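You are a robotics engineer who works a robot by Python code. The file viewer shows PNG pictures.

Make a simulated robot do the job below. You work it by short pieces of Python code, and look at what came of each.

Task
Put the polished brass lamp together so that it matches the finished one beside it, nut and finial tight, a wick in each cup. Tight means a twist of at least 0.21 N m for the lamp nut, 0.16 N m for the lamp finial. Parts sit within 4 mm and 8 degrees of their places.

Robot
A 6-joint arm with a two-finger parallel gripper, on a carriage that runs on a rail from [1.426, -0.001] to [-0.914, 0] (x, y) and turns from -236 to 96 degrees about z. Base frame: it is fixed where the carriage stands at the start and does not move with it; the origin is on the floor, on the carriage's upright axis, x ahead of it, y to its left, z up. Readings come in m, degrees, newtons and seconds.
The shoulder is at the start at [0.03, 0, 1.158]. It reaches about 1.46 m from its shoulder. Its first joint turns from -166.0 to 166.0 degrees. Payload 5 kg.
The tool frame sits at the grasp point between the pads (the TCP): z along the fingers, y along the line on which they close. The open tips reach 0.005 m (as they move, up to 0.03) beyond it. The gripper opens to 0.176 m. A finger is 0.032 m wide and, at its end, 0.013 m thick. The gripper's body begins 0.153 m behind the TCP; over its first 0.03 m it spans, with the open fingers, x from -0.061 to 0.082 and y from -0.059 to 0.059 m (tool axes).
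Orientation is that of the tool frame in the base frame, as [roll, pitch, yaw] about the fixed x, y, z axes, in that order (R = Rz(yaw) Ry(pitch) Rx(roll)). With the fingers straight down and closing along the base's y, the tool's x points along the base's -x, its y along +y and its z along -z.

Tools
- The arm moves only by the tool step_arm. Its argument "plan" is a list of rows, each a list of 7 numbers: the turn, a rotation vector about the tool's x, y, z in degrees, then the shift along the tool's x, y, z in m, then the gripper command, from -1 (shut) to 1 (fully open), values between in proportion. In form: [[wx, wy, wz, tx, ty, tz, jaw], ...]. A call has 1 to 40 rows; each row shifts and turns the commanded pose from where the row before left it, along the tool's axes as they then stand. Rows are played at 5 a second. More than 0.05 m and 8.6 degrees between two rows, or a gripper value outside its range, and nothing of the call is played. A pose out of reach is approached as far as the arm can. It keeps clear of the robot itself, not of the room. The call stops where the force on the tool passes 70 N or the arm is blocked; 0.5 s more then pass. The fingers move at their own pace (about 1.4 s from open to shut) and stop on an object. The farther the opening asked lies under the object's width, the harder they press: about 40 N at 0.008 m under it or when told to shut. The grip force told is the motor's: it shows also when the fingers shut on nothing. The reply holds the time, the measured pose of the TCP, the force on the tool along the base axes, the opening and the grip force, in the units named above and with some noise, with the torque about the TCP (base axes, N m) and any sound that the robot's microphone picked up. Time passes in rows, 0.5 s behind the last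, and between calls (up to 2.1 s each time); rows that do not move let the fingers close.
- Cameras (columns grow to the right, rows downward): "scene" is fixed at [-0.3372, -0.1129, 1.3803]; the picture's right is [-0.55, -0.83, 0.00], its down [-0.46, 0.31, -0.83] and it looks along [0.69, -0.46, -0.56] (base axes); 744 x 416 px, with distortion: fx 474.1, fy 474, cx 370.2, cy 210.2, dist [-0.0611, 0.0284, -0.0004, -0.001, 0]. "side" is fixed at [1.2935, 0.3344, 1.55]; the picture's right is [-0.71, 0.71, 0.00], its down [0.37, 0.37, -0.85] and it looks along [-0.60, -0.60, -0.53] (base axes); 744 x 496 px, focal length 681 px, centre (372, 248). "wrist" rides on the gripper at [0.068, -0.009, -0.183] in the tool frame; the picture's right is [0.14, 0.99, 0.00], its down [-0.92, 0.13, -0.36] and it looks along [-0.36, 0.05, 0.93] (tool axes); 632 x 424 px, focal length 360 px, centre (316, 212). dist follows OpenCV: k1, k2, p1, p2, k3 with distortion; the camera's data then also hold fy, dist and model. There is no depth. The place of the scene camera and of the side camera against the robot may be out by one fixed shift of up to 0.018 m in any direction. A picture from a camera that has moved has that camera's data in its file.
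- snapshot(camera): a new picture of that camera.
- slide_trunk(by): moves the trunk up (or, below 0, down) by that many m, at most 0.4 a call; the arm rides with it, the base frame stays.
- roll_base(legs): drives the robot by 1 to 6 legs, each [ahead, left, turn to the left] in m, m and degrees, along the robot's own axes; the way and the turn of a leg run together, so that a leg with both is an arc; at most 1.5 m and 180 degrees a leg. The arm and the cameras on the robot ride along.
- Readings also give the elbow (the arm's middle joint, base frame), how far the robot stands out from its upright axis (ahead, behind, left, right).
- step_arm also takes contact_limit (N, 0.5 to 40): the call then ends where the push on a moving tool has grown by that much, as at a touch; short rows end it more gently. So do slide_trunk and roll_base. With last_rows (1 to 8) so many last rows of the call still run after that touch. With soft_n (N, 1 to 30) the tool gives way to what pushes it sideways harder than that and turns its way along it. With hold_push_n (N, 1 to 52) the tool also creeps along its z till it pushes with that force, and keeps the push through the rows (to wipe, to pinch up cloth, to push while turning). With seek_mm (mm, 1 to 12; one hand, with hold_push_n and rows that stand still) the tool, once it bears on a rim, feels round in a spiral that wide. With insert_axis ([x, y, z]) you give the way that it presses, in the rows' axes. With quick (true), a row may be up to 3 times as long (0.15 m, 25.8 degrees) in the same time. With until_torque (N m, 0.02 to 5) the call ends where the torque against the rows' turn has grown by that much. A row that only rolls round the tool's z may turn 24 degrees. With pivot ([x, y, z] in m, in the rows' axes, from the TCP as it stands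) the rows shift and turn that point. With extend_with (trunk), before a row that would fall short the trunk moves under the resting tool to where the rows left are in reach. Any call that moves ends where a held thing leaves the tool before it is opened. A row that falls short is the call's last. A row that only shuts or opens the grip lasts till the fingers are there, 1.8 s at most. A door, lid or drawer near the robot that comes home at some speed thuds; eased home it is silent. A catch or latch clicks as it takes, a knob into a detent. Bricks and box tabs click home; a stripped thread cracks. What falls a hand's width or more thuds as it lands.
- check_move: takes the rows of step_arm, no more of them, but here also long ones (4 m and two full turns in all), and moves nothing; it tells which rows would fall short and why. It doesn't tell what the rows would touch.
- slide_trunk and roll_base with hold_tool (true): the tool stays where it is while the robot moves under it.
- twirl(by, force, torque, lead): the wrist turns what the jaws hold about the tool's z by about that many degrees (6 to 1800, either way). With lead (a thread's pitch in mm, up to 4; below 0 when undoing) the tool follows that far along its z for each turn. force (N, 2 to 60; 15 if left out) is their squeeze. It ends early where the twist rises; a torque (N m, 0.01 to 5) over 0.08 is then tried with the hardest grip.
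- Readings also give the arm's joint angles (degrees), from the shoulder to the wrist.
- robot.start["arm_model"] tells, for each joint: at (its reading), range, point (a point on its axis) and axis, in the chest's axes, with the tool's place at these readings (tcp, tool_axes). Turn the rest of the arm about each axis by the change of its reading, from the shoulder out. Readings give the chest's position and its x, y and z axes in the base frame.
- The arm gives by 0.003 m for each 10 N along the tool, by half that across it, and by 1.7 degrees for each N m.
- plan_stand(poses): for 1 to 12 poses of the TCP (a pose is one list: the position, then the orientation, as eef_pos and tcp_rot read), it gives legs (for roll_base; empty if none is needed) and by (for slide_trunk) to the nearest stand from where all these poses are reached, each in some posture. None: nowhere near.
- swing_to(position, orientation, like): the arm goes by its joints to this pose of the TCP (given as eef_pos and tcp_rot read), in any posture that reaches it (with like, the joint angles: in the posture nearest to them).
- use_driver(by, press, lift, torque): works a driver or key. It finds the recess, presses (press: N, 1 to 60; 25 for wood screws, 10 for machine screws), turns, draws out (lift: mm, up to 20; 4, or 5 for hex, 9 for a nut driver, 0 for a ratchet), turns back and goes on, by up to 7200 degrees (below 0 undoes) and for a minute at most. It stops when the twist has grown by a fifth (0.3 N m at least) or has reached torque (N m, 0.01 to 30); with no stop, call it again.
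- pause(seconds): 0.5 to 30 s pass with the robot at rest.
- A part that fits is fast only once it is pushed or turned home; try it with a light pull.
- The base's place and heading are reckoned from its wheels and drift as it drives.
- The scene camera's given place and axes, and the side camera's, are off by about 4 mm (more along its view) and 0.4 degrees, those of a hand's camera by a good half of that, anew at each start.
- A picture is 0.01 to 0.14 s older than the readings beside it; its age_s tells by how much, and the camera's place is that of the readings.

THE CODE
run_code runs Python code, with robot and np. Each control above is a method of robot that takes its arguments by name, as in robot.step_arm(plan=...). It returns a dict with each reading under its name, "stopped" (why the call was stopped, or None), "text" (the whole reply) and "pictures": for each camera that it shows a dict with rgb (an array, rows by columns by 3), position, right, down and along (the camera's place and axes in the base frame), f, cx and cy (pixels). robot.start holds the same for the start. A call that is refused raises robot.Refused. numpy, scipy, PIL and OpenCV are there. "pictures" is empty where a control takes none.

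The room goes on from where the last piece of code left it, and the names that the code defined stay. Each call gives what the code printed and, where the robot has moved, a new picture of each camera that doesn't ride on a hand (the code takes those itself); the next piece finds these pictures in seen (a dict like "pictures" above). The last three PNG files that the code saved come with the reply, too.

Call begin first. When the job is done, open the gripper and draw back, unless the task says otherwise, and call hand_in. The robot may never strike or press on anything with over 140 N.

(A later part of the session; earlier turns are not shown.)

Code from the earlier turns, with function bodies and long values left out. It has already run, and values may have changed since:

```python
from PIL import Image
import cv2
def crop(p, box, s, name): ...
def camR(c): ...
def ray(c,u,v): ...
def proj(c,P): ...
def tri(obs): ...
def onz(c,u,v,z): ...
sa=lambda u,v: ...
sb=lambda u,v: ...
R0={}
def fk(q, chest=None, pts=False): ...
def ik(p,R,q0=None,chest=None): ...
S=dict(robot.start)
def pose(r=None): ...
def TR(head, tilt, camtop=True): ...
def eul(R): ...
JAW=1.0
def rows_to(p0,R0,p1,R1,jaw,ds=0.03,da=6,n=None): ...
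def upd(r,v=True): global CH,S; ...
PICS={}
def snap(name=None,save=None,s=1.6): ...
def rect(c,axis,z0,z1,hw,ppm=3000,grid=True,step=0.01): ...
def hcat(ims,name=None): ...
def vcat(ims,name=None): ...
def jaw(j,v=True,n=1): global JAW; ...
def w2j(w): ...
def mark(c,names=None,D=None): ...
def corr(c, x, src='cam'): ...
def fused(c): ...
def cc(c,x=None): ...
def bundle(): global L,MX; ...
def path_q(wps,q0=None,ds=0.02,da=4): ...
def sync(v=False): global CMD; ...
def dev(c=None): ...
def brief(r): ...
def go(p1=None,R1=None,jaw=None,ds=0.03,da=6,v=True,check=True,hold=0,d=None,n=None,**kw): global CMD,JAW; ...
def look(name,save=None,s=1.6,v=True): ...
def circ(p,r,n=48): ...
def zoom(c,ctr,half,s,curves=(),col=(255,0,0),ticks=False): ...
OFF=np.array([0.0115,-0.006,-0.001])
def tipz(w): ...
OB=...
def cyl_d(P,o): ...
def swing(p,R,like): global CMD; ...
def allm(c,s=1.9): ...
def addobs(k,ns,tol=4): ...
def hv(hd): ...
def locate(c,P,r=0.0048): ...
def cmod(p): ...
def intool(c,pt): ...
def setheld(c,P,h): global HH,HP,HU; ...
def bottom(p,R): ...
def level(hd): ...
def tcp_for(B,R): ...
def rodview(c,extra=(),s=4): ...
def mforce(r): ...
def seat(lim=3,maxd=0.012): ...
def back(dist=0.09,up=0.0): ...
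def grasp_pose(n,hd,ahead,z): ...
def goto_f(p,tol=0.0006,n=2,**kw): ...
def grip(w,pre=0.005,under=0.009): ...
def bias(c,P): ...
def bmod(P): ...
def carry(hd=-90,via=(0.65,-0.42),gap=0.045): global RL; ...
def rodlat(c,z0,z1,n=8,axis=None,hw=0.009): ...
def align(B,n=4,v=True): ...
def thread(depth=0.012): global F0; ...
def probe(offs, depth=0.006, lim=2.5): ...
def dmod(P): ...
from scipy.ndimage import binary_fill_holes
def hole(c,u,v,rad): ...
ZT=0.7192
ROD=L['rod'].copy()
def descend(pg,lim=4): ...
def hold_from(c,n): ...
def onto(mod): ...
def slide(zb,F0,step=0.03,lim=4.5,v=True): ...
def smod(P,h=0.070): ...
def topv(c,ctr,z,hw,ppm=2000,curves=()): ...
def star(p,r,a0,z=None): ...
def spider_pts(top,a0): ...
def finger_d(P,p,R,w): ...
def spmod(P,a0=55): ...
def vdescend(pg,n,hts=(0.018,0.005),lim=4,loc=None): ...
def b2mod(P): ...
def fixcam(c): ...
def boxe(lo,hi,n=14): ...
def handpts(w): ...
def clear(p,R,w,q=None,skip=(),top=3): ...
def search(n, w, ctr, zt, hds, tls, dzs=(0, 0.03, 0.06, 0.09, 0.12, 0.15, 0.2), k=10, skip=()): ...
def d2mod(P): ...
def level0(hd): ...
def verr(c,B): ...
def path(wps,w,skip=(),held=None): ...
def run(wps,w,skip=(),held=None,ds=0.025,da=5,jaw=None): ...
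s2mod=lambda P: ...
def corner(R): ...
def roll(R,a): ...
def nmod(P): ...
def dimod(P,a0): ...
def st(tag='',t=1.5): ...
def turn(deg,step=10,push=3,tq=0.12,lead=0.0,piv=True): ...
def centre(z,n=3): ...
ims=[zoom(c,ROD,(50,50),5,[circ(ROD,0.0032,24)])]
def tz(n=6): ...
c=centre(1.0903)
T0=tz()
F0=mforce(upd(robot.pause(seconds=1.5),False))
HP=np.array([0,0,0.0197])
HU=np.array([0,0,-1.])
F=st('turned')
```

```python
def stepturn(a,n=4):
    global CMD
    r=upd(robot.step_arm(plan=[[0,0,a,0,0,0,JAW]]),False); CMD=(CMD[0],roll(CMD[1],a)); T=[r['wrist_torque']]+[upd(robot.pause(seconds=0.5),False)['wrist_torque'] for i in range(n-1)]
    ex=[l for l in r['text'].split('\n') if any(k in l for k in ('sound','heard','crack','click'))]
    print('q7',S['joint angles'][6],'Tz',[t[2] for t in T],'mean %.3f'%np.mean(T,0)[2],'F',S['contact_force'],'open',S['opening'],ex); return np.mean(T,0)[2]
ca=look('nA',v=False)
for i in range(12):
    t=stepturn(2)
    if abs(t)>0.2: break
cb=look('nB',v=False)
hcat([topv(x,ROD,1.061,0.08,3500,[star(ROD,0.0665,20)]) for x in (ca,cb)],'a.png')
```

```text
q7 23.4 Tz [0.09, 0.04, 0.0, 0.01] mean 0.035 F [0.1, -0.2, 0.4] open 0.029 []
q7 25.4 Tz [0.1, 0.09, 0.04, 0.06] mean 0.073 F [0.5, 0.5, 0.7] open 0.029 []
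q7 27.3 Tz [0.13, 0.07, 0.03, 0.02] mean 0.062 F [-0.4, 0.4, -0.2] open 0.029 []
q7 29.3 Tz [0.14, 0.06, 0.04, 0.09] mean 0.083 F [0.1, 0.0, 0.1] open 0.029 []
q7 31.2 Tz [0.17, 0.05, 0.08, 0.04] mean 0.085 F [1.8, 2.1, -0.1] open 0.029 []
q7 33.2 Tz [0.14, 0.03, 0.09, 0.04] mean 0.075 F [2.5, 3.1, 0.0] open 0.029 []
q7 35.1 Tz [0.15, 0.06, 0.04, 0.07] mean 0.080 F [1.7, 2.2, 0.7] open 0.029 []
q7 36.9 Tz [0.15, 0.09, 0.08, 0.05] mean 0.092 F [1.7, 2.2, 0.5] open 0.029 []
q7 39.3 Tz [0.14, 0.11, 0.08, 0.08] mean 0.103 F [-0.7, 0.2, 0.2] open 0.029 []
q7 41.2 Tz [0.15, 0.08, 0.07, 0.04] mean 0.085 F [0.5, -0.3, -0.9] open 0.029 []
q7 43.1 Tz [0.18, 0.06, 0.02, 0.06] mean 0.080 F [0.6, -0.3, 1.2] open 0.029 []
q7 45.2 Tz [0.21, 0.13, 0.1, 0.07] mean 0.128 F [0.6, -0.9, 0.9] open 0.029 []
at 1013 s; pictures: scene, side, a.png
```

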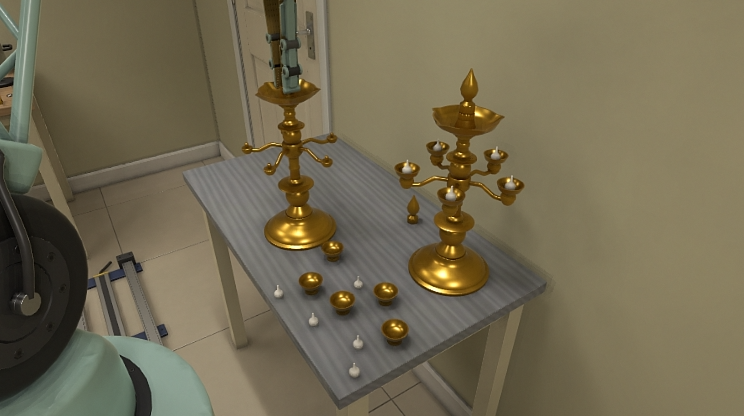

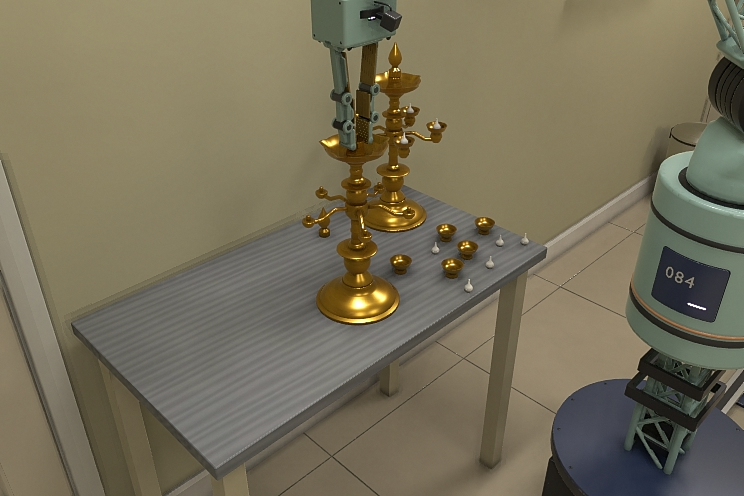

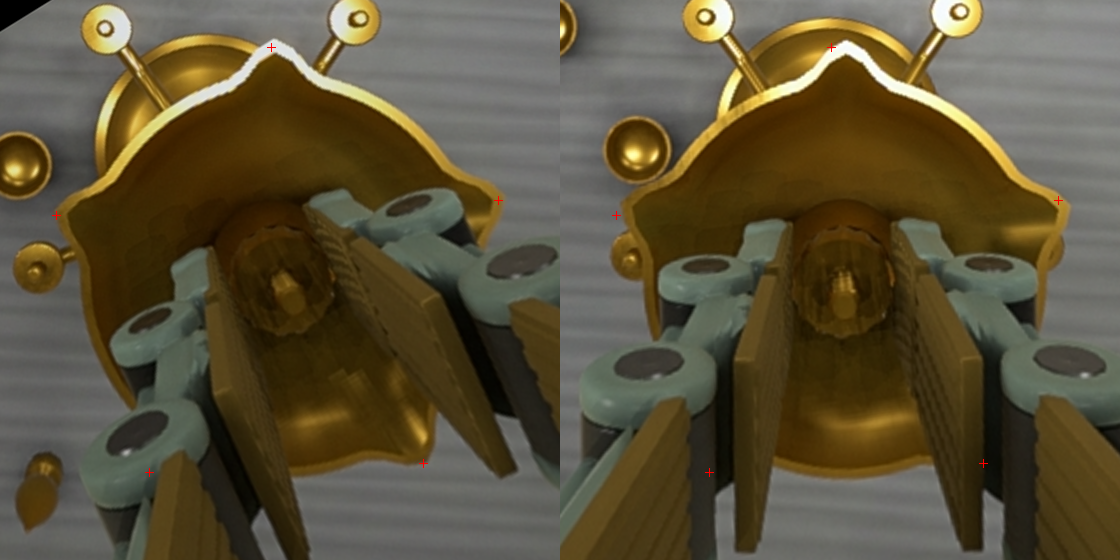

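```python
def pegfit(c,a0,z=0.932,which=range(5),v=True):
    # centres of the round arm ends, from a top view
    out={}
    for i in which:
        p=star([*ROD[:2],z],0.098,a0)[i]; u,v_=proj(c,p)[0]
        if not(15<u<617 and 15<v_<380): continue
        im=np.array(topv(c,p,z,0.022,3000)).astype(float); m=((im[...,0]-im[...,2])>28)|(im.min(2)>215)
        m=cv2.morphologyEx(binary_fill_holes(m).astype(np.uint8),cv2.MORPH_OPEN,cv2.getStructuringElement(cv2.MORPH_ELLIPSE,(45,45)))
        if not 3000<m.sum()<5200: continue
        yy,xx=np.nonzero(m); q=np.array([p[0]-0.022+xx.mean()/3000,p[1]+0.022-yy.mean()/3000]); d=q-ROD[:2]
        out[i]=q
        if v: print('  peg',i,q,'r %.4f ang %.1f'%(np.linalg.norm(d),np.degrees(np.arctan2(d[1],d[0]))%72),m.sum())
    return out
for k in ('rt0','nA','nB'): print(k); pegfit(cc(PICS[k]),55)
print(tz())
```

```text
rt0
  peg 1 [ 0.4652 -0.4128] r 0.0985 ang 56.4 4040
  peg 2 [ 0.4321 -0.5205] r 0.0991 ang 53.9 5034
nA
  peg 4 [ 0.6148 -0.5252] r 0.0952 ang 50.3 4117
nB
  peg 0 [ 0.5835 -0.4087] r 0.0993 ang 54.9 4332
  peg 1 [ 0.4705 -0.413 ] r 0.0951 ang 54.0 4815
[0.    0.003 0.057]
at 1016 s; pictures: scene, side
```

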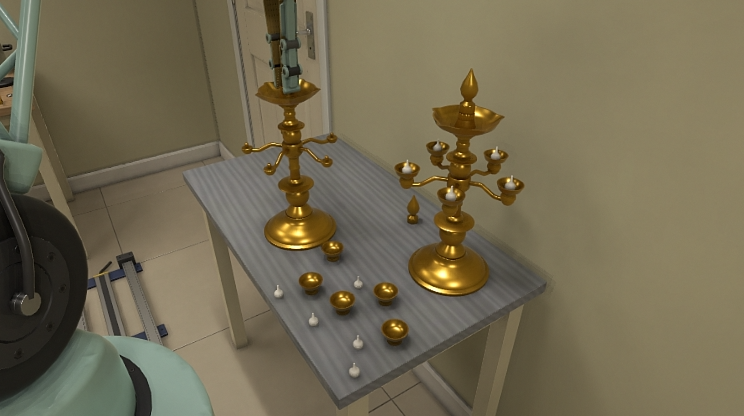

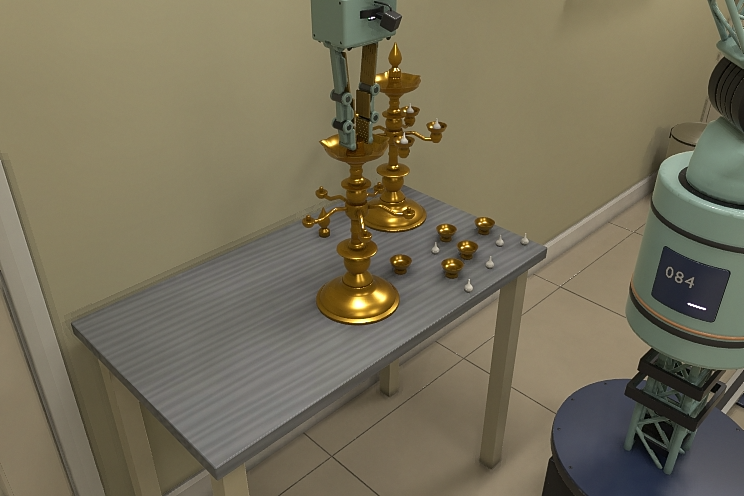

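```python
r=turn(100,step=2.5,push=0,tq=0.22,lead=0.0,piv=False); print(S['joint angles'][6]); print(tz(3))
cb=look('nC',v=False)
hcat([topv(cb,ROD,1.061,0.08,3500,[star(ROD,0.0665,20)]),topv(cb,ROD,0.932,0.12,2333,[star(ROD,0.098,56)])],'a.png'); pegfit(cb,54)
```

```text
t 1019.3 p [0.5271, -0.489, 1.0889] rot [-179.8, 0.0, 73.5] F [-1.1, 0.7, 0.2] T [0.0, -0.02, -0.11] open 0.029 grip 39.4 stop stopped in row 8: the torque grew by the amount asked; the commanded pose is now the measured one
   > stops so far: 1, the hardest at 94 N
   > stopped in row 8: the torque grew by the amount asked; the commanded pose is now the measured one
62.1
[-0.017 -0.023 -0.07 ]
  peg 0 [ 0.5812 -0.4127] r 0.0948 ang 54.6 5107
  peg 1 [ 0.4692 -0.4107] r 0.0977 ang 53.8 4278
at 1021 s; pictures: scene, side, a.png
```

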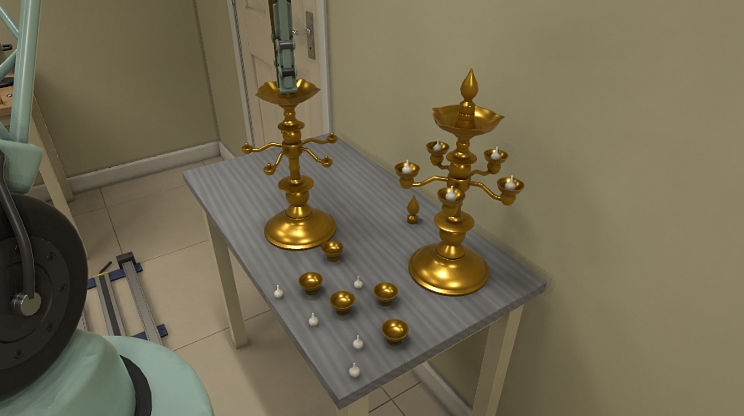

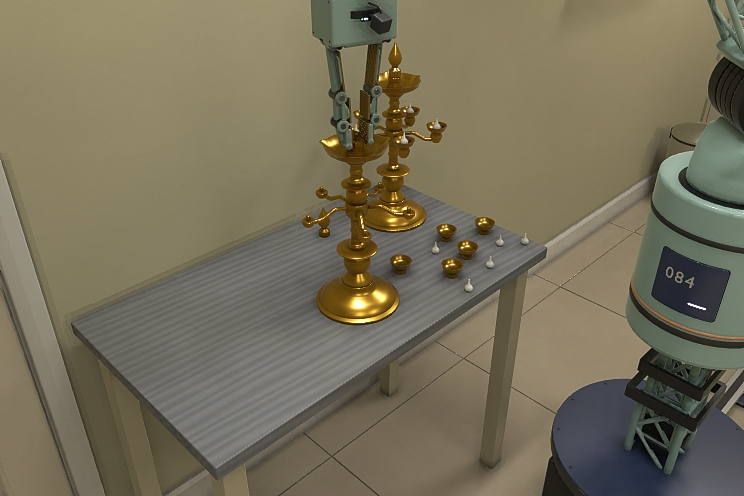

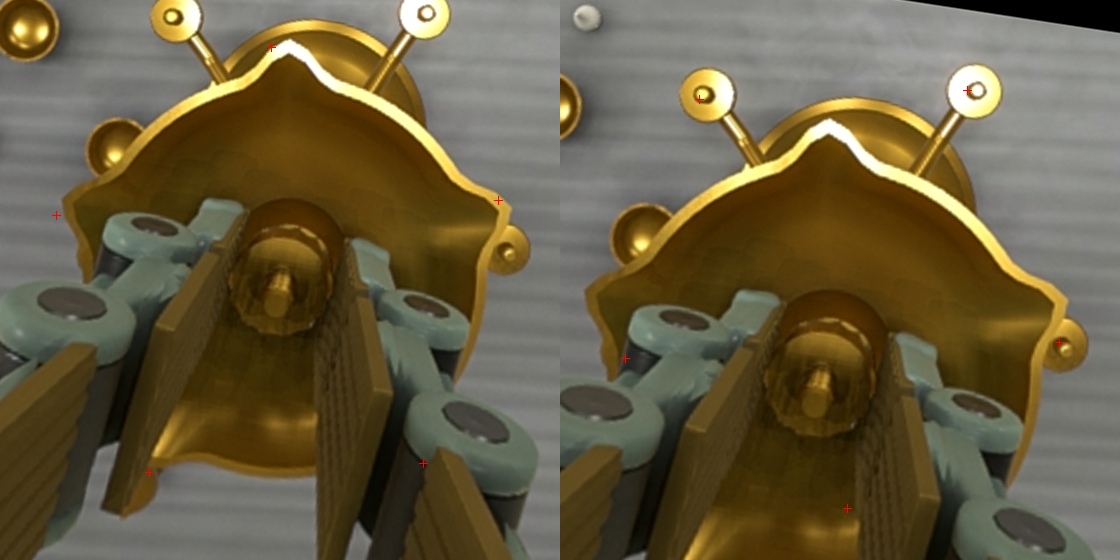

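```python
def flutes(ks,s=5):
    return hcat([zoom(cc(PICS[k]),(311,193),(36,36),s) for k in ks])
jaw(w2j(0.038),n=2,v=False); print('free',tz(4)); jaw(w2j(0.018),n=3,v=False); print('gripped',tz(4)); look('nD',v=False); q0=S['joint angles'][6]
r=turn(24,step=1.0,push=0,tq=0.25,lead=0.0,piv=False); print('turned',S['joint angles'][6]-q0); look('nE',v=False)
im=flutes(['nA','nB','nC','nD','nE'],3.4); Image.fromarray(np.clip(np.array(im).astype(float)*1.8,0,255).astype(np.uint8)).save('a.png')
```

```text
free [ 0.005 -0.002 -0.005]
gripped [ 0.005 -0.008  0.005]
t 1027.8 p [0.5271, -0.489, 1.0889] rot [-179.9, -0.1, 72.8] F [-0.4, 0.0, -0.1] T [-0.02, -0.01, -0.14] open 0.0286 grip 39.2 stop stopped in row 3: the torque grew by the amount asked; the commanded pose is now the measured one
   > stops so far: 1, the hardest at 94 N
   > stopped in row 3: the torque grew by the amount asked; the commanded pose is now the measured one
turned 0.8000000000000043
at 1028 s; pictures: scene, side, a.png
```

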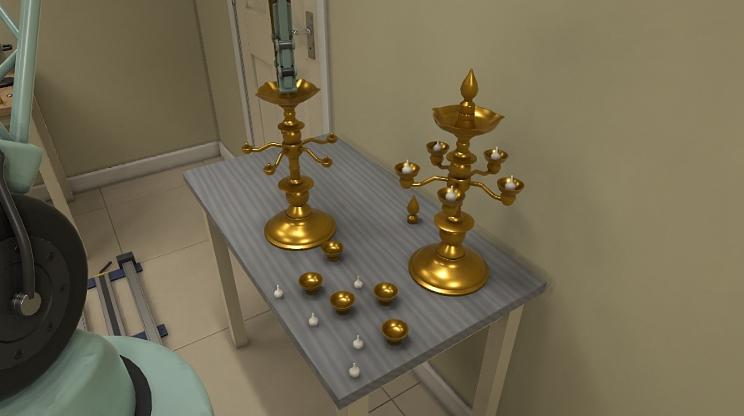

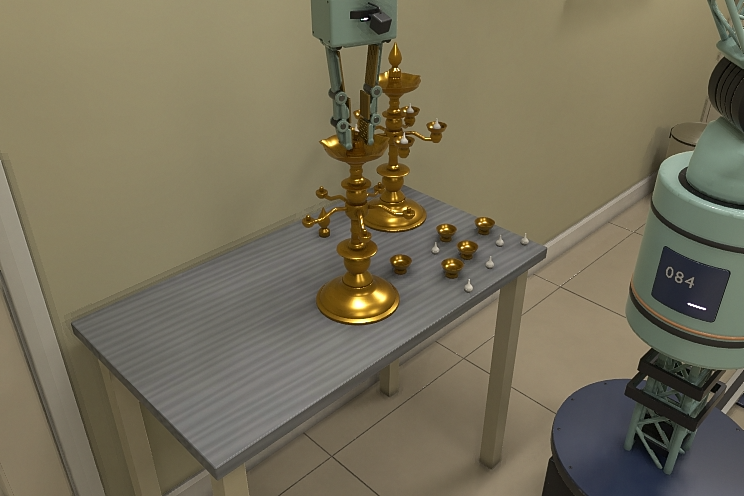

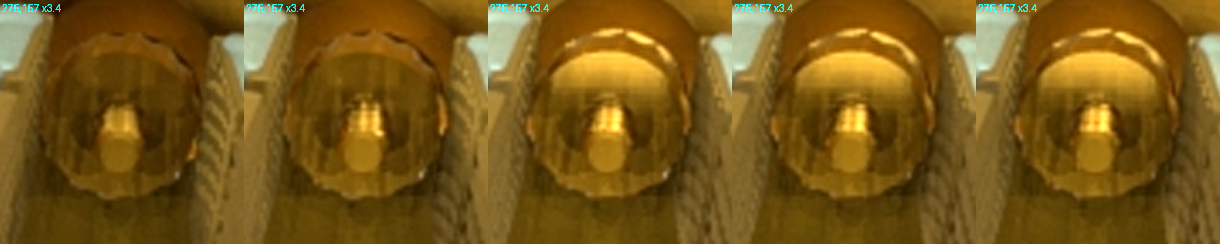

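```python
jaw(w2j(0.038),n=2,v=False); jaw(w2j(0.018),n=3,v=False); print('gripped',tz(3)); q0=S['joint angles'][6]
r=turn(16,step=1.5,push=0,tq=0.29,lead=0.0,piv=False); print('turned',S['joint angles'][6]-q0)
jaw(w2j(0.042),n=2,v=False); r=go(d=[0,0,0.04],ds=0.004,contact_limit=4,v=False); jaw(w2j(0.15),n=4,v=False)
go([*ROD[:2],1.14],TR(-20,0,False),hold=3,v=False,da=8); c=look('nF')
hcat([topv(c,ROD,1.061,0.08,3500,[star(ROD,0.0665,20)]),topv(c,ROD,0.932,0.12,2333,[star(ROD,0.098,56)])],'a.png'); pegfit(c,54)
fin=R0['finial']+OFF; print(fin)
search('finial',0.042,[*fin[:2],ZT+0.007],0.024,range(-180,180,15),(0,),k=4)
search('finial',0.042,[*fin[:2],ZT+0.007],0.024,range(-180,180,15),(-14,-7,7,14),k=10)
```

```text
gripped [-0.02  -0.01   0.003]
t 1034.1 p [0.5257, -0.4904, 1.0887] rot [-179.8, 0.0, 63.6] F [-0.6, -0.6, -0.2] T [-0.02, -0.03, -0.11] open 0.0287 grip 39.2 stop stopped in row 9: the torque grew by the amount asked; the commanded pose is now the measured one
   > stops so far: 1, the hardest at 94 N
   > stopped in row 9: the torque grew by the amount asked; the commanded pose is now the measured one
turned 9.400000000000006
   eef-cmd [ 1.1 -1.8  0.5] [-0.03 -0.09  0.4 ] fused-cmd [ 1.3 -1.1  0.8] [-0.02 -0.04  0.43] q [44.6, 23.8, 0.0, 105.0, 0.0, 51.1, -25.1]
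[ 0.4042 -0.7296  0.7932]
finial -105 0 [('refcup4', 6), ('wall', 16)] [62.8 56.2  0.  96.6  0.  27.2 42.2] True
finial 15 0 [('refcup4', 5), ('wall', 16)] [ 62.8  56.2   0.   96.6   0.   27.2 -77.8] True
finial -90 0 [('refcup4', 4), ('wall', 16)] [62.8 56.2  0.  96.6  0.  27.2 27.2] True
finial 90 0 [('refcup4', 4), ('wall', 5)] [  62.8   56.2    0.    96.6    0.    27.2 -152.8] True
finial -165 14 [('wall', 36), ('refcup4', 38)] [ 57.1  58.    0.   93.  -23.3  35.6 127.7] True
finial 30 -14 [('refcup4', 29), ('wall', 47)] [ 56.8  57.    0.   96.4 -28.4  30.5 -61.7] True
finial -150 14 [('peg3', 28), ('refcup4', 32)] [ 56.8  57.    0.   96.4 -28.4  30.5 118.3] True
finial 15 -14 [('refcup4', 21), ('wall', 37)] [ 57.1  58.    0.   93.  -23.3  35.6 -52.3] True
finial -135 14 [('refcup4', 19), ('wall', 55)] [ 56.9  56.    0.   99.8 -33.9  25.1 109. ] True
finial 30 -7 [('refcup4', 19), ('wall', 36)] [ 59.8  56.3   0.   96.7 -15.1  27.8 -76.3] True
finial 45 -14 [('refcup4', 19), ('wall', 47)] [ 56.9  56.    0.   99.8 -33.9  25.1 -71. ] True
finial -180 7 [('wall', 16), ('refcup4', 25)] [ 60.2  57.4   0.   93.4 -11.1  33.2 129.3] True
finial -180 14 [('wall', 16), ('refcup4', 46)] [ 57.7  59.1   0.   89.7 -18.4  40.3 137.4] True
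finial -165 7 [('refcup4', 16), ('wall', 26)] [ 59.9  56.9   0.   95.  -13.3  30.7 116.8] True
at 1043 s; pictures: scene, side, a.png
```

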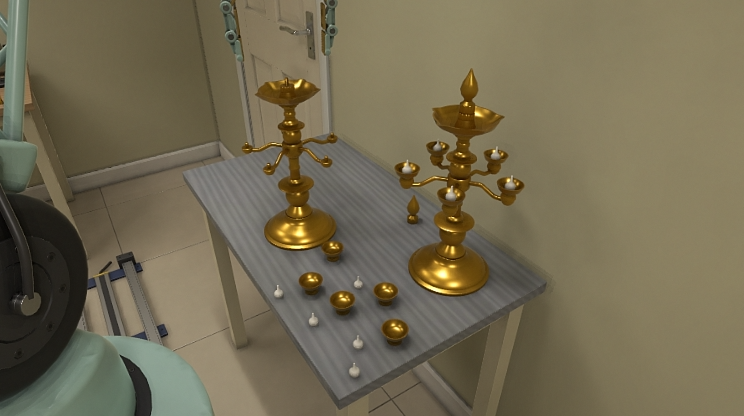

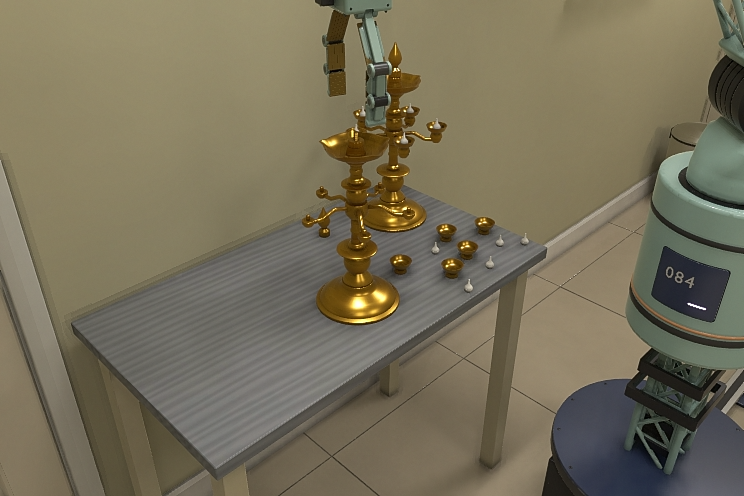

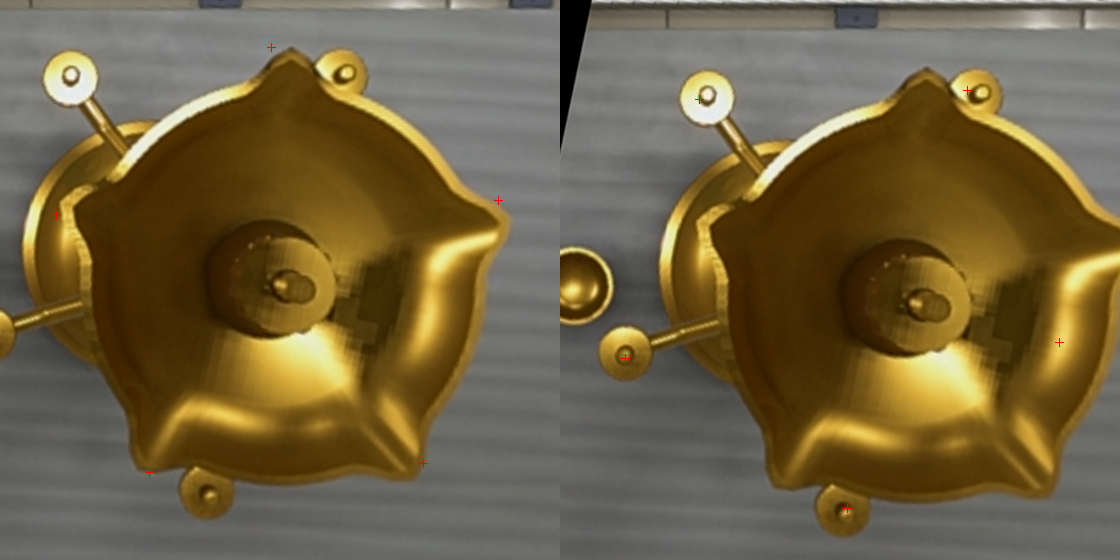

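```python
for i,p in enumerate(star([*ROD[:2],0],0.098,54.3)): OB['peg%d'%i]=(*p[:2],0.013,0.917,0.942)
L['finial']=np.array([*fin[:2],0.792])
R=TR(-163,15,False); pg=np.array([*fin[:2],ZT+0.038])-R[:,2]*0.008; print(pg,clear(pg,R,0.046,skip=('finial',)))
run([([0.56,-0.52,1.19],TR(-90,0,False)),([0.58,-0.70,1.17],TR(-163,8,False)),([0.50,-0.715,1.02],R),([0.45,-0.72,0.90],R),([pg[0]+0.005,pg[1],0.845],R)],0.046,jaw=w2j(0.046),ds=0.02)
c=look('f0')
def fmod(T): return [T[None],circ(T-[0,0,0.035],0.0145),circ(T-[0,0,0.072],0.013),circ(T-[0,0,0.060],0.013)]
hcat([zoom(c,L['finial']-[0,0,0.035],(50,70),5,fmod(L['finial'])),rect(c,fin,0.70,0.81,0.035,6000)],'a.png')
```

```text
[ 0.4062 -0.729   0.7649] [('table', 13), ('refcup4', 36), ('wall', 39)]
  wp [ 0.56 -0.52  1.19] [44.4 25.   0.  95.9  0.  59.1 45.6] True min q6 51.6 max dq 4.4 ('rod', 36)
  wp [ 0.58 -0.7   1.17] [ 49.1  40.    0.   70.8  -7.7  72.6 116.4] True min q6 59.3 max dq 3.9 ('wall', 57)
  wp [ 0.5   -0.715  1.02 ] [ 51.3  44.    0.   83.6 -16.3  59.1 120.9] True min q6 59.1 max dq 1.3 ('wall', 53)
  wp [ 0.45 -0.72  0.9 ] [ 54.1  48.8   0.   90.8 -19.5  47.  123.1] True min q6 47.0 max dq 1.4 ('wall', 48)
  wp [ 0.4112 -0.729   0.845 ] [ 56.6  51.5   0.   93.6 -22.   41.4 123.8] True min q6 41.4 max dq 1.2 ('finial', 22)
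   eef-cmd [ 1.4 -1.6  0.1] [ 0.03 -0.1   0.5 ] fused-cmd [ 1.3 -2.3  0.2] [ 0.06 -0.13  0.51] q [56.7, 51.4, 0.0, 93.4, -21.8, 41.3, 123.0]
at 1055 s; pictures: scene, side, a.png
```

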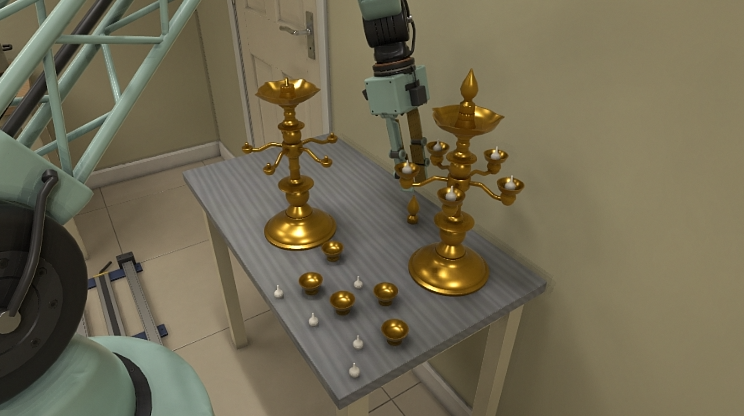

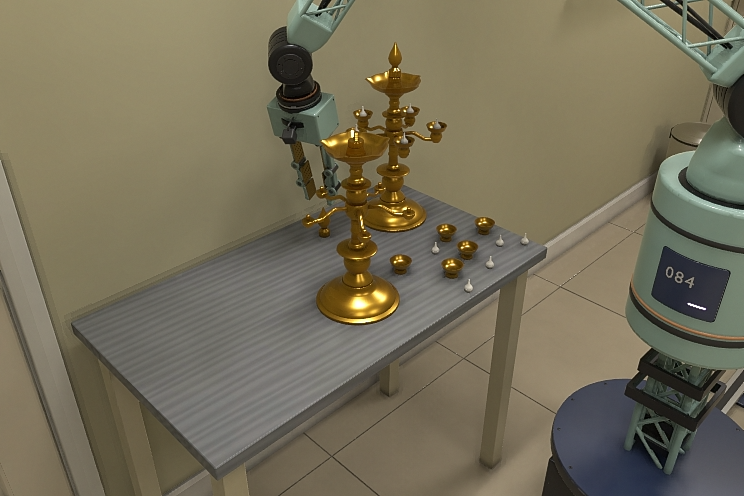

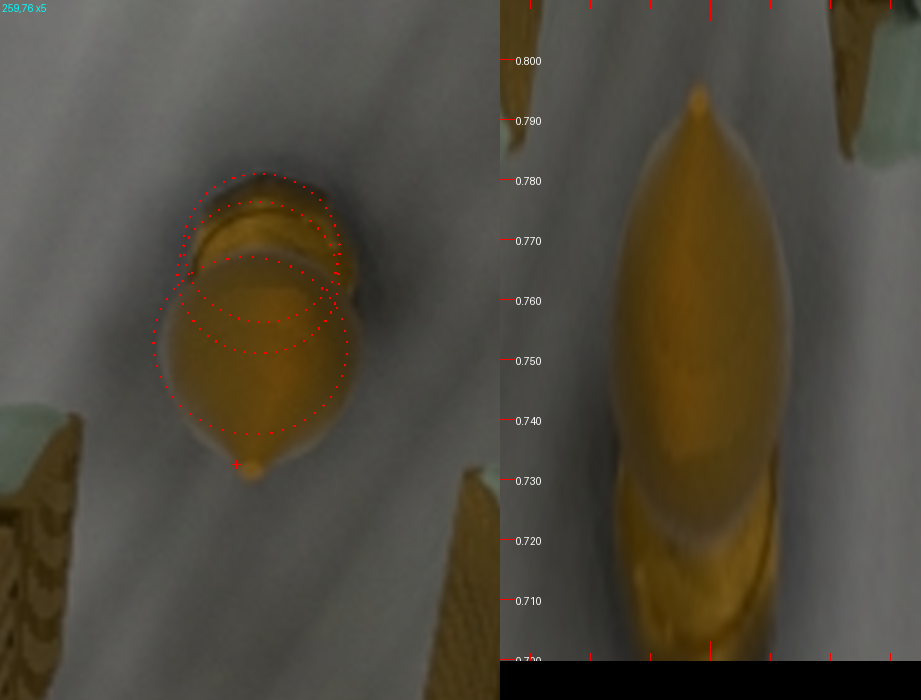

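```python
T=onz(c,309.6,169.8,0.792); print(T-L['finial']); L['finial']=T
pg=np.array([*T[:2],ZT+0.038])-R[:,2]*0.008
c=look('t',v=False); go(d=(pg-c['fp'])*[1,1,0],v=False)
c=descend(pg); ims=[zoom(c,T-[0,0,0.035],(50,70),4,fmod(T))]
grip(0.029,pre=0.005); c=look('f1'); setheld(c,T,T[2]-ZT); ims.append(zoom(c,T-[0,0,0.035],(50,70),4,fmod(T)))
go(d=[0,0,0.01],ds=0.003,hold=3); c=look('f2',v=False); P=c['fp']+c['fR']@HP; ims.append(zoom(c,P-[0,0,0.035],(50,70),4,fmod(P))); hcat(ims,'a.png')
```

```text
[ 0.0003 -0.0023  0.    ]
at [ 0.4469 -0.0276  1.0155] 
t 1063.2 p [0.4068, -0.731, 0.7656] rot [179.9, 14.8, 17.5] F [0.1, -0.1, -0.5] T [-0.04, 0.0, -0.01] open 0.0295 grip 36.0 stop None
   > mean force: [-0.12, 0.01, 0.09]
   > stops so far: 1, the hardest at 94 N
   eef-cmd [ 0.2 -0.  -0.5] [-0.03 -0.22  0.53] fused-cmd [ 0.4 -0.3 -0.5] [-0.04 -0.23  0.52] q [57.0, 56.9, 0.0, 93.4, -24.6, 36.2, 126.3]
t 1064.7 p [0.4069, -0.732, 0.7749] rot [-180.0, 14.8, 17.5] F [-0.9, 0.3, -2.6] T [0.02, 0.04, 0.04] open 0.0295 grip 35.7 stop None
   > mean force: [0.17, -0.12, -2.41]
   > stops so far: 1, the hardest at 94 N
at 1065 s; pictures: scene, side, a.png
```

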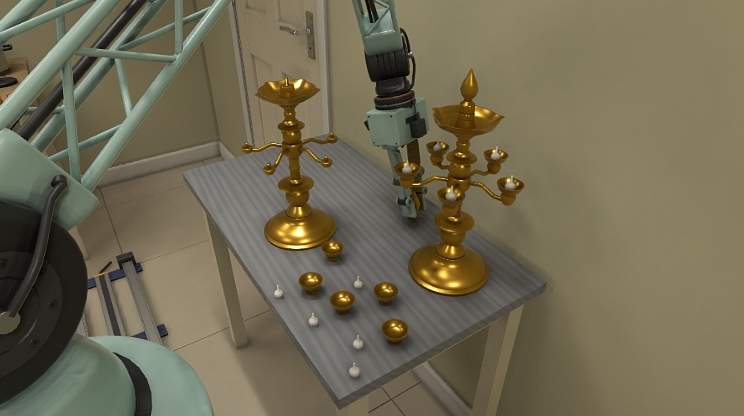

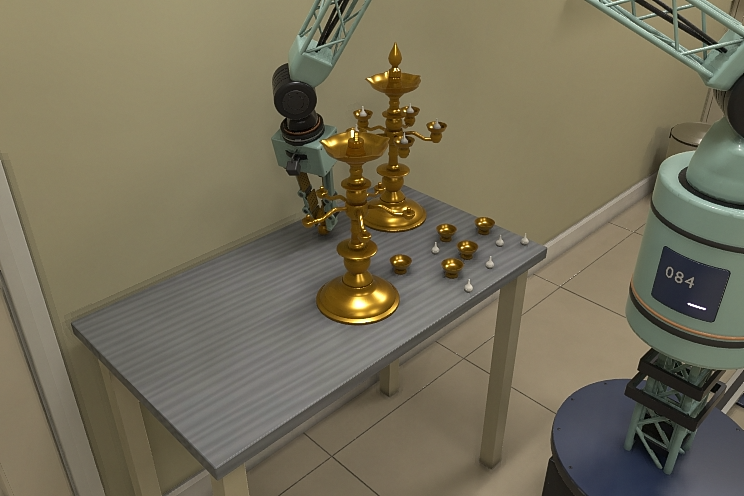

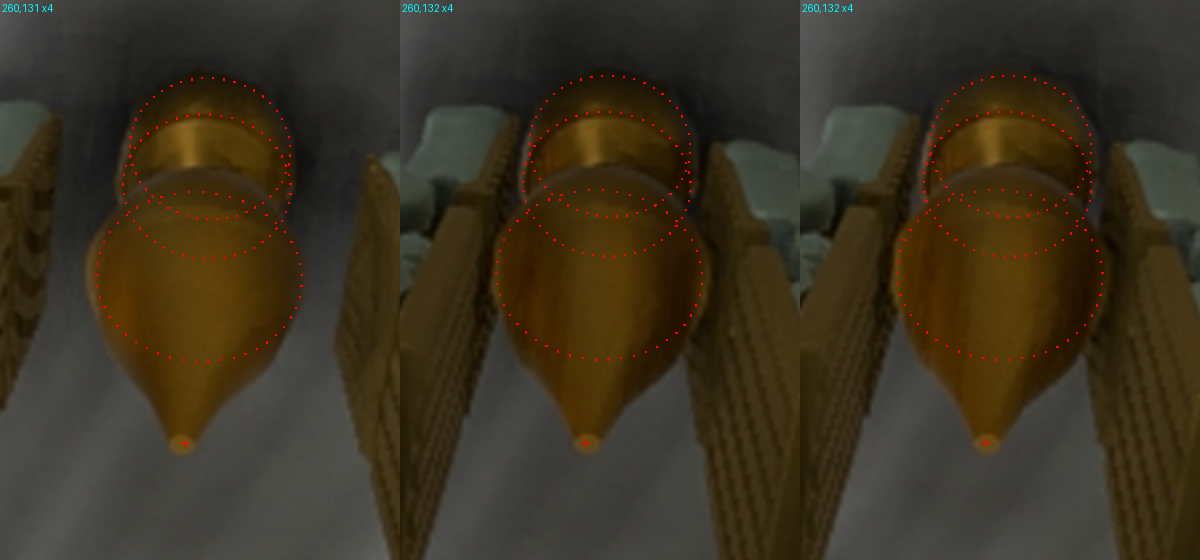

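```python
del OB['finial']; Rg=CMD[1]; tgt=np.array([0.76,-0.60,ZT]); pt_=tcp_for(tgt,Rg)
run([([0.43,-0.728,0.795],Rg),([0.70,-0.72,0.80],Rg),(pt_+[0,0,0.03],Rg)],0.03,held=0.015,ds=0.015)
c=look('t',v=False); g=bottom(c['fp'],c['fR'])[2]-ZT; go(d=[0,0,-g+0.005],ds=0.004,contact_limit=4,v=False)
b=seat(); jaw(w2j(0.036),n=2,v=False); jaw(w2j(0.05),n=2,v=False); L['finial']=np.array([*b[:2],0.792]); r=go(d=[0,0,0.08],ds=0.004,contact_limit=4,v=False)
c1=look('f3')
go([*b[:2],0.845],TR(-60,0,False),v=False,da=8,hold=3); c2=look('f4')
go([*b[:2],0.845],TR(20,0,False),v=False,da=8,hold=3); c3=look('f5')
hcat([zoom(c,L['finial']-[0,0,0.035],(40,55),5,fmod(L['finial'])) for c in (c1,c2,c3)],'a.png')
```

```text
wp [ 0.43  -0.728  0.795] [ 55.5  55.4   0.   91.9 -22.8  39.6 126. ] True min q6 38.0 max dq 1.1 ('wall', 38)
  wp [ 0.7  -0.72  0.8 ] [ 42.7  67.6   0.   58.5 -14.6  62.3 128.1] True min q6 40.5 max dq 2.5 ('wall', 41)
  wp [ 0.7627 -0.5994  0.7955] [ 35.1  65.3   0.   64.9 -13.7  59.8 135.8] True min q6 59.8 max dq 0.9 ('wall', 60)
t 1077.0 p [0.7625, -0.5992, 0.7666] rot [-179.8, 15.2, 17.6] F [0.4, -0.2, -2.1] T [0.0, 0.01, -0.01] open 0.0295 grip 35.5 stop stopped in row 12: the force on the tool changed by as much as was asked; the commanded pose now lies on the row's line, as far along as the tool got
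   > stops so far: 1, the hardest at 94 N
   > stopped in row 12: the force on the tool changed by as much as was asked; the commanded pose now lies on the row's line, as far along as the tool got
t 1078.0 p [0.7626, -0.5992, 0.7668] rot [-179.9, 15.1, 17.6] F [0.7, 0.2, -1.8] T [0.05, 0.0, 0.01] open 0.0295 grip 35.8 stop None
   > mean force: [0.19, -0.07, -2.43]
   > stops so far: 1, the hardest at 94 N
seat [ 0.7602 -0.6001  0.7202] stopped
   eef-cmd [ 0.4  0.7 -1. ] [-0.05 -0.1   0.07] fused-cmd [ 0.9  1.1 -0.6] [ 0.01 -0.1  -0.01] q [35.1, 62.5, 0.0, 64.9, -13.3, 62.8, 134.6]
   eef-cmd [-0.8  0.6 -0.5] [-0.22 -0.01 -0.  ] fused-cmd [-0.1  1.1 -0.1] [-0.2  -0.08 -0.04] q [39.3, 57.4, 0.0, 76.1, -0.1, 46.4, 20.8]
   eef-cmd [ 1.7  1.  -0.5] [ 0.1  -0.28 -0.1 ] fused-cmd [ 1.4  1.4 -0.3] [ 0.08 -0.21 -0.07] q [39.4, 57.4, 0.0, 75.9, 0.2, 46.6, -59.4]
at 1090 s; pictures: scene, side, a.png
```

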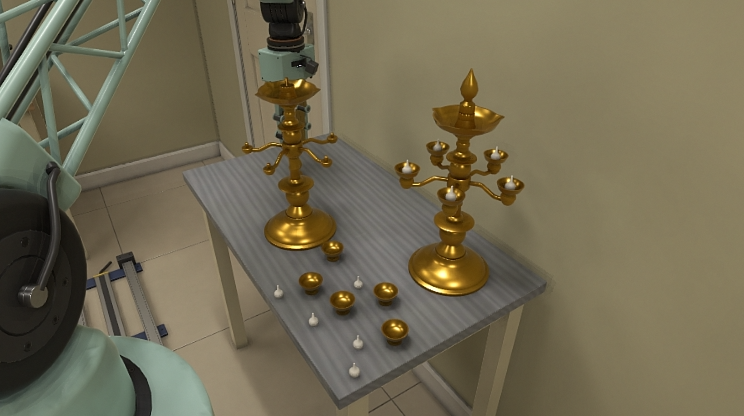

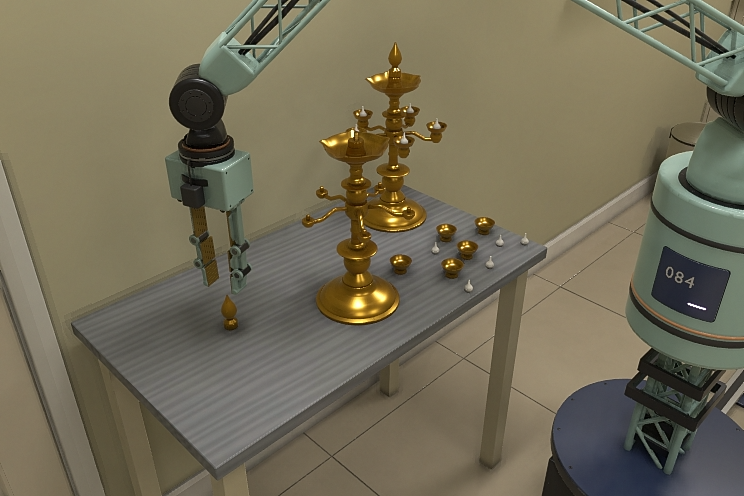

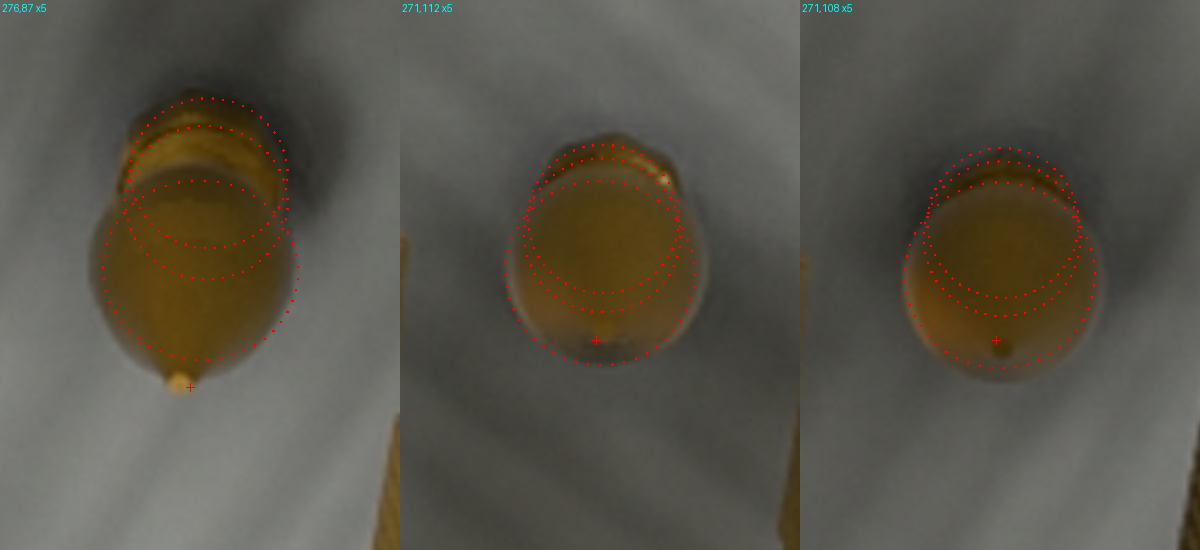

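```python
ob=[(c1,311.8,163.8),(c2,311.8,178.2),(c3,311.4,177.8)]; T,e=tri(ob); print(T,e,[onz(*o,0.7925) for o in ob])
T=np.mean([onz(*o,0.7925) for o in ob],0); L['finial']=T
pg=np.array([*T[:2],ZT+0.005+0.0304]); c=look('t',v=False); go(d=(pg-c['fp'])*[1,1,0],jaw=w2j(0.044),v=False)
c=descend(pg); goto_f(pg,n=2); c=look('f6')
grip(0.029,pre=0.004); c2=look('f7')
hcat([zoom(x,T-[0,0,0.035],(40,55),6,fmod(T)) for x in (c,c2)],'a.png'); print(c2['fR'].T@(T-c2['fp']))
```

```text
[ 0.7604 -0.5986  0.7923] [0.2, 0.4, 0.5] [array([ 0.7603, -0.5984,  0.7925]), array([ 0.7601, -0.5983,  0.7925]), array([ 0.7607, -0.599 ,  0.7925])]
at [-0.5062  0.7906 -0.1158] 
   eef-cmd [1.5 0.9 0.6] [ 0.2  -0.25 -0.1 ] fused-cmd [2.1 1.  0.7] [ 0.13 -0.18 -0.1 ] q [39.5, 63.1, 0.0, 75.6, 0.3, 41.3, -59.6]
t 1100.8 p [0.7594, -0.5987, 0.7542] rot [179.9, 0.3, -160.1] F [-0.5, 0.8, -0.4] T [0.03, 0.02, 0.0] open 0.0289 grip 33.6 stop None
   > mean force: [0.79, 0.22, -0.02]
   > stops so far: 1, the hardest at 94 N
   eef-cmd [1.1 1.3 0.7] [ 0.2  -0.25 -0.1 ] fused-cmd [2.1 1.5 0.6] [ 0.15 -0.19 -0.11] q [39.4, 63.1, 0.0, 75.6, 0.3, 41.3, -59.6]
[-0.0001 -0.     -0.0384]
at 1101 s; pictures: scene, side, a.png
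```

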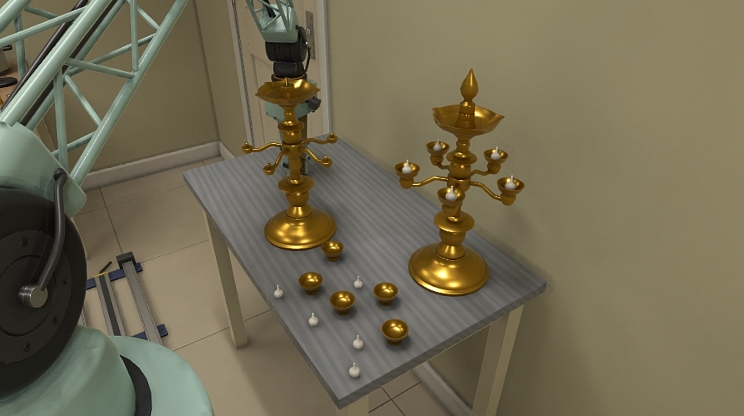

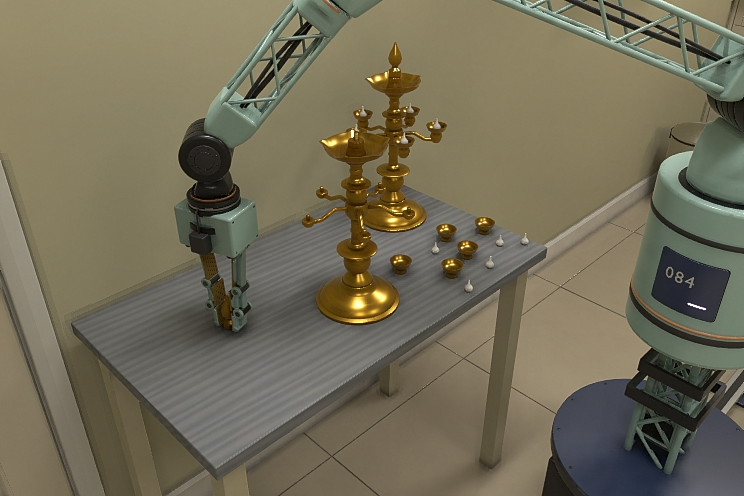

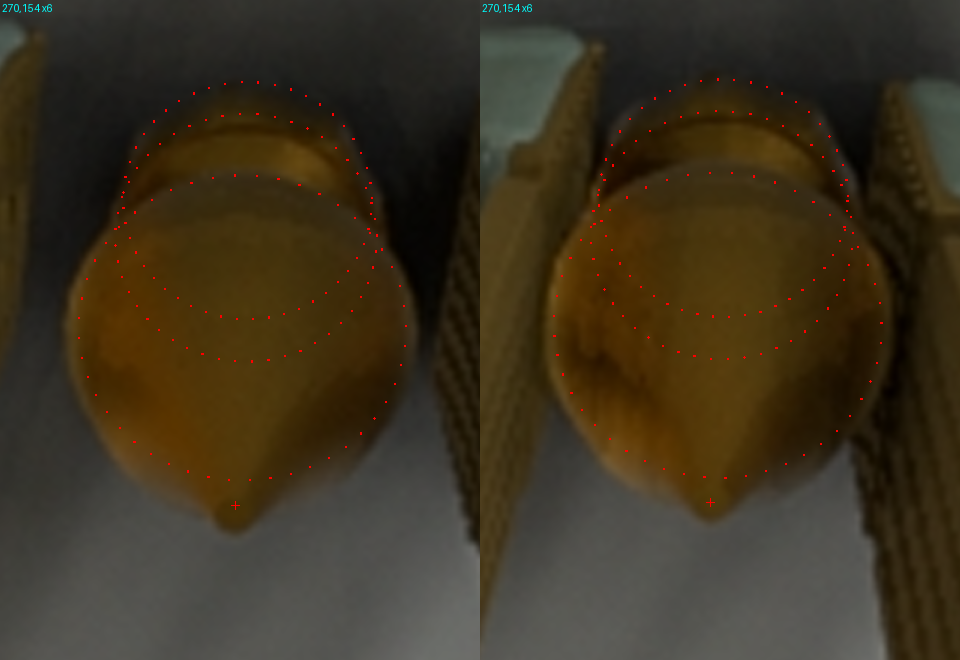

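```python
setheld(c2,T,T[2]-ZT); HP[0]-=0.0002; print(HP,HU,HH); sync()
go(d=[0,0,0.015],ds=0.003,hold=3); ca=look('f8',v=False)
RL=level0(90); ph=tcp_for(ROD+[0,0,0.02],RL)
run([([0.76,-0.60,1.16],level0(40)),(ph+[0,0,0.015],RL),(ph,RL)],0.029,held=0.015,ds=0.018,da=5)
c=look('t',v=False); e=verr(c,ROD+[0,0,0.005]); go(d=e,ds=0.006,hold=2,v=False)
c=align(ROD+[0,0,0.004],n=4); cb=c
ok=thread(depth=0.010); c=look('f9')
hcat([zoom(x,x['fp']+x['fR']@HP-[0,0,0.035],(36,45),5.5,fmod(x['fp']+x['fR']@HP)) for x in (ca,cb,c)],'a.png')
```

```text
[-0.0003 -0.     -0.0384] [-0.004   0.0014 -1.    ] 0.07330000000000003
t 1102.7 p [0.7592, -0.5979, 0.7683] rot [179.9, 0.3, -160.1] F [0.9, -0.6, -1.5] T [0.02, -0.02, -0.01] open 0.0289 grip 33.9 stop None
   > mean force: [-0.01, 0.03, -2.36]
   > stops so far: 1, the hardest at 94 N
  wp [ 0.76 -0.6   1.16] [ 39.5  44.    0.   63.7   0.3  72.3 -79.6] True min q6 42.9 max dq 1.4 ('peg4', 72)
  wp [ 0.5263 -0.4901  1.1527] [  44.7   23.2    0.   104.2    0.1   52.8 -134.7] True min q6 52.8 max dq 3.2 ('held-rod', 36)
  wp [ 0.5263 -0.4901  1.1377] [  44.7   24.     0.   105.1    0.1   51.2 -134.8] True min q6 51.2 max dq 1.6 ('held-rod', 23)
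  align err [-0.43 -0.57 -2.27]
  align err [-0.5  -0.07 -0.  ]
  align err [ 0.55 -0.32 -0.5 ]
  align err [ 0.36 -0.23  0.09]
t 1120.8 p [0.5257, -0.49, 1.11] rot [-180.0, 0.1, -90.5] F [1.6, 0.8, -3.3] T [0.0, 0.05, 0.03] open 0.0289 grip 33.6 stop stopped in row 12: the force on the tool changed by as much as was asked; the commanded pose now lies on the row's line, as far along as the tool got
   > stops so far: 1, the hardest at 94 N
   > stopped in row 12: the force on the tool changed by as much as was asked; the commanded pose now lies on the row's line, as far along as the tool got
thread [-0.0902 -0.3081 -7.9851] F [ 1.62  0.8  -1.06] in tool [-1.0507 -4.4556  0.    ]
   eef-cmd [-0.5  0.3  0.3] [ 0.02 -0.03 -0.04] fused-cmd [0. 0. 0.] [0. 0. 0.] q [44.7, 25.3, 0.0, 106.7, 0.1, 48.0, -134.3]
at 1121 s; pictures: scene, side, a.png
```

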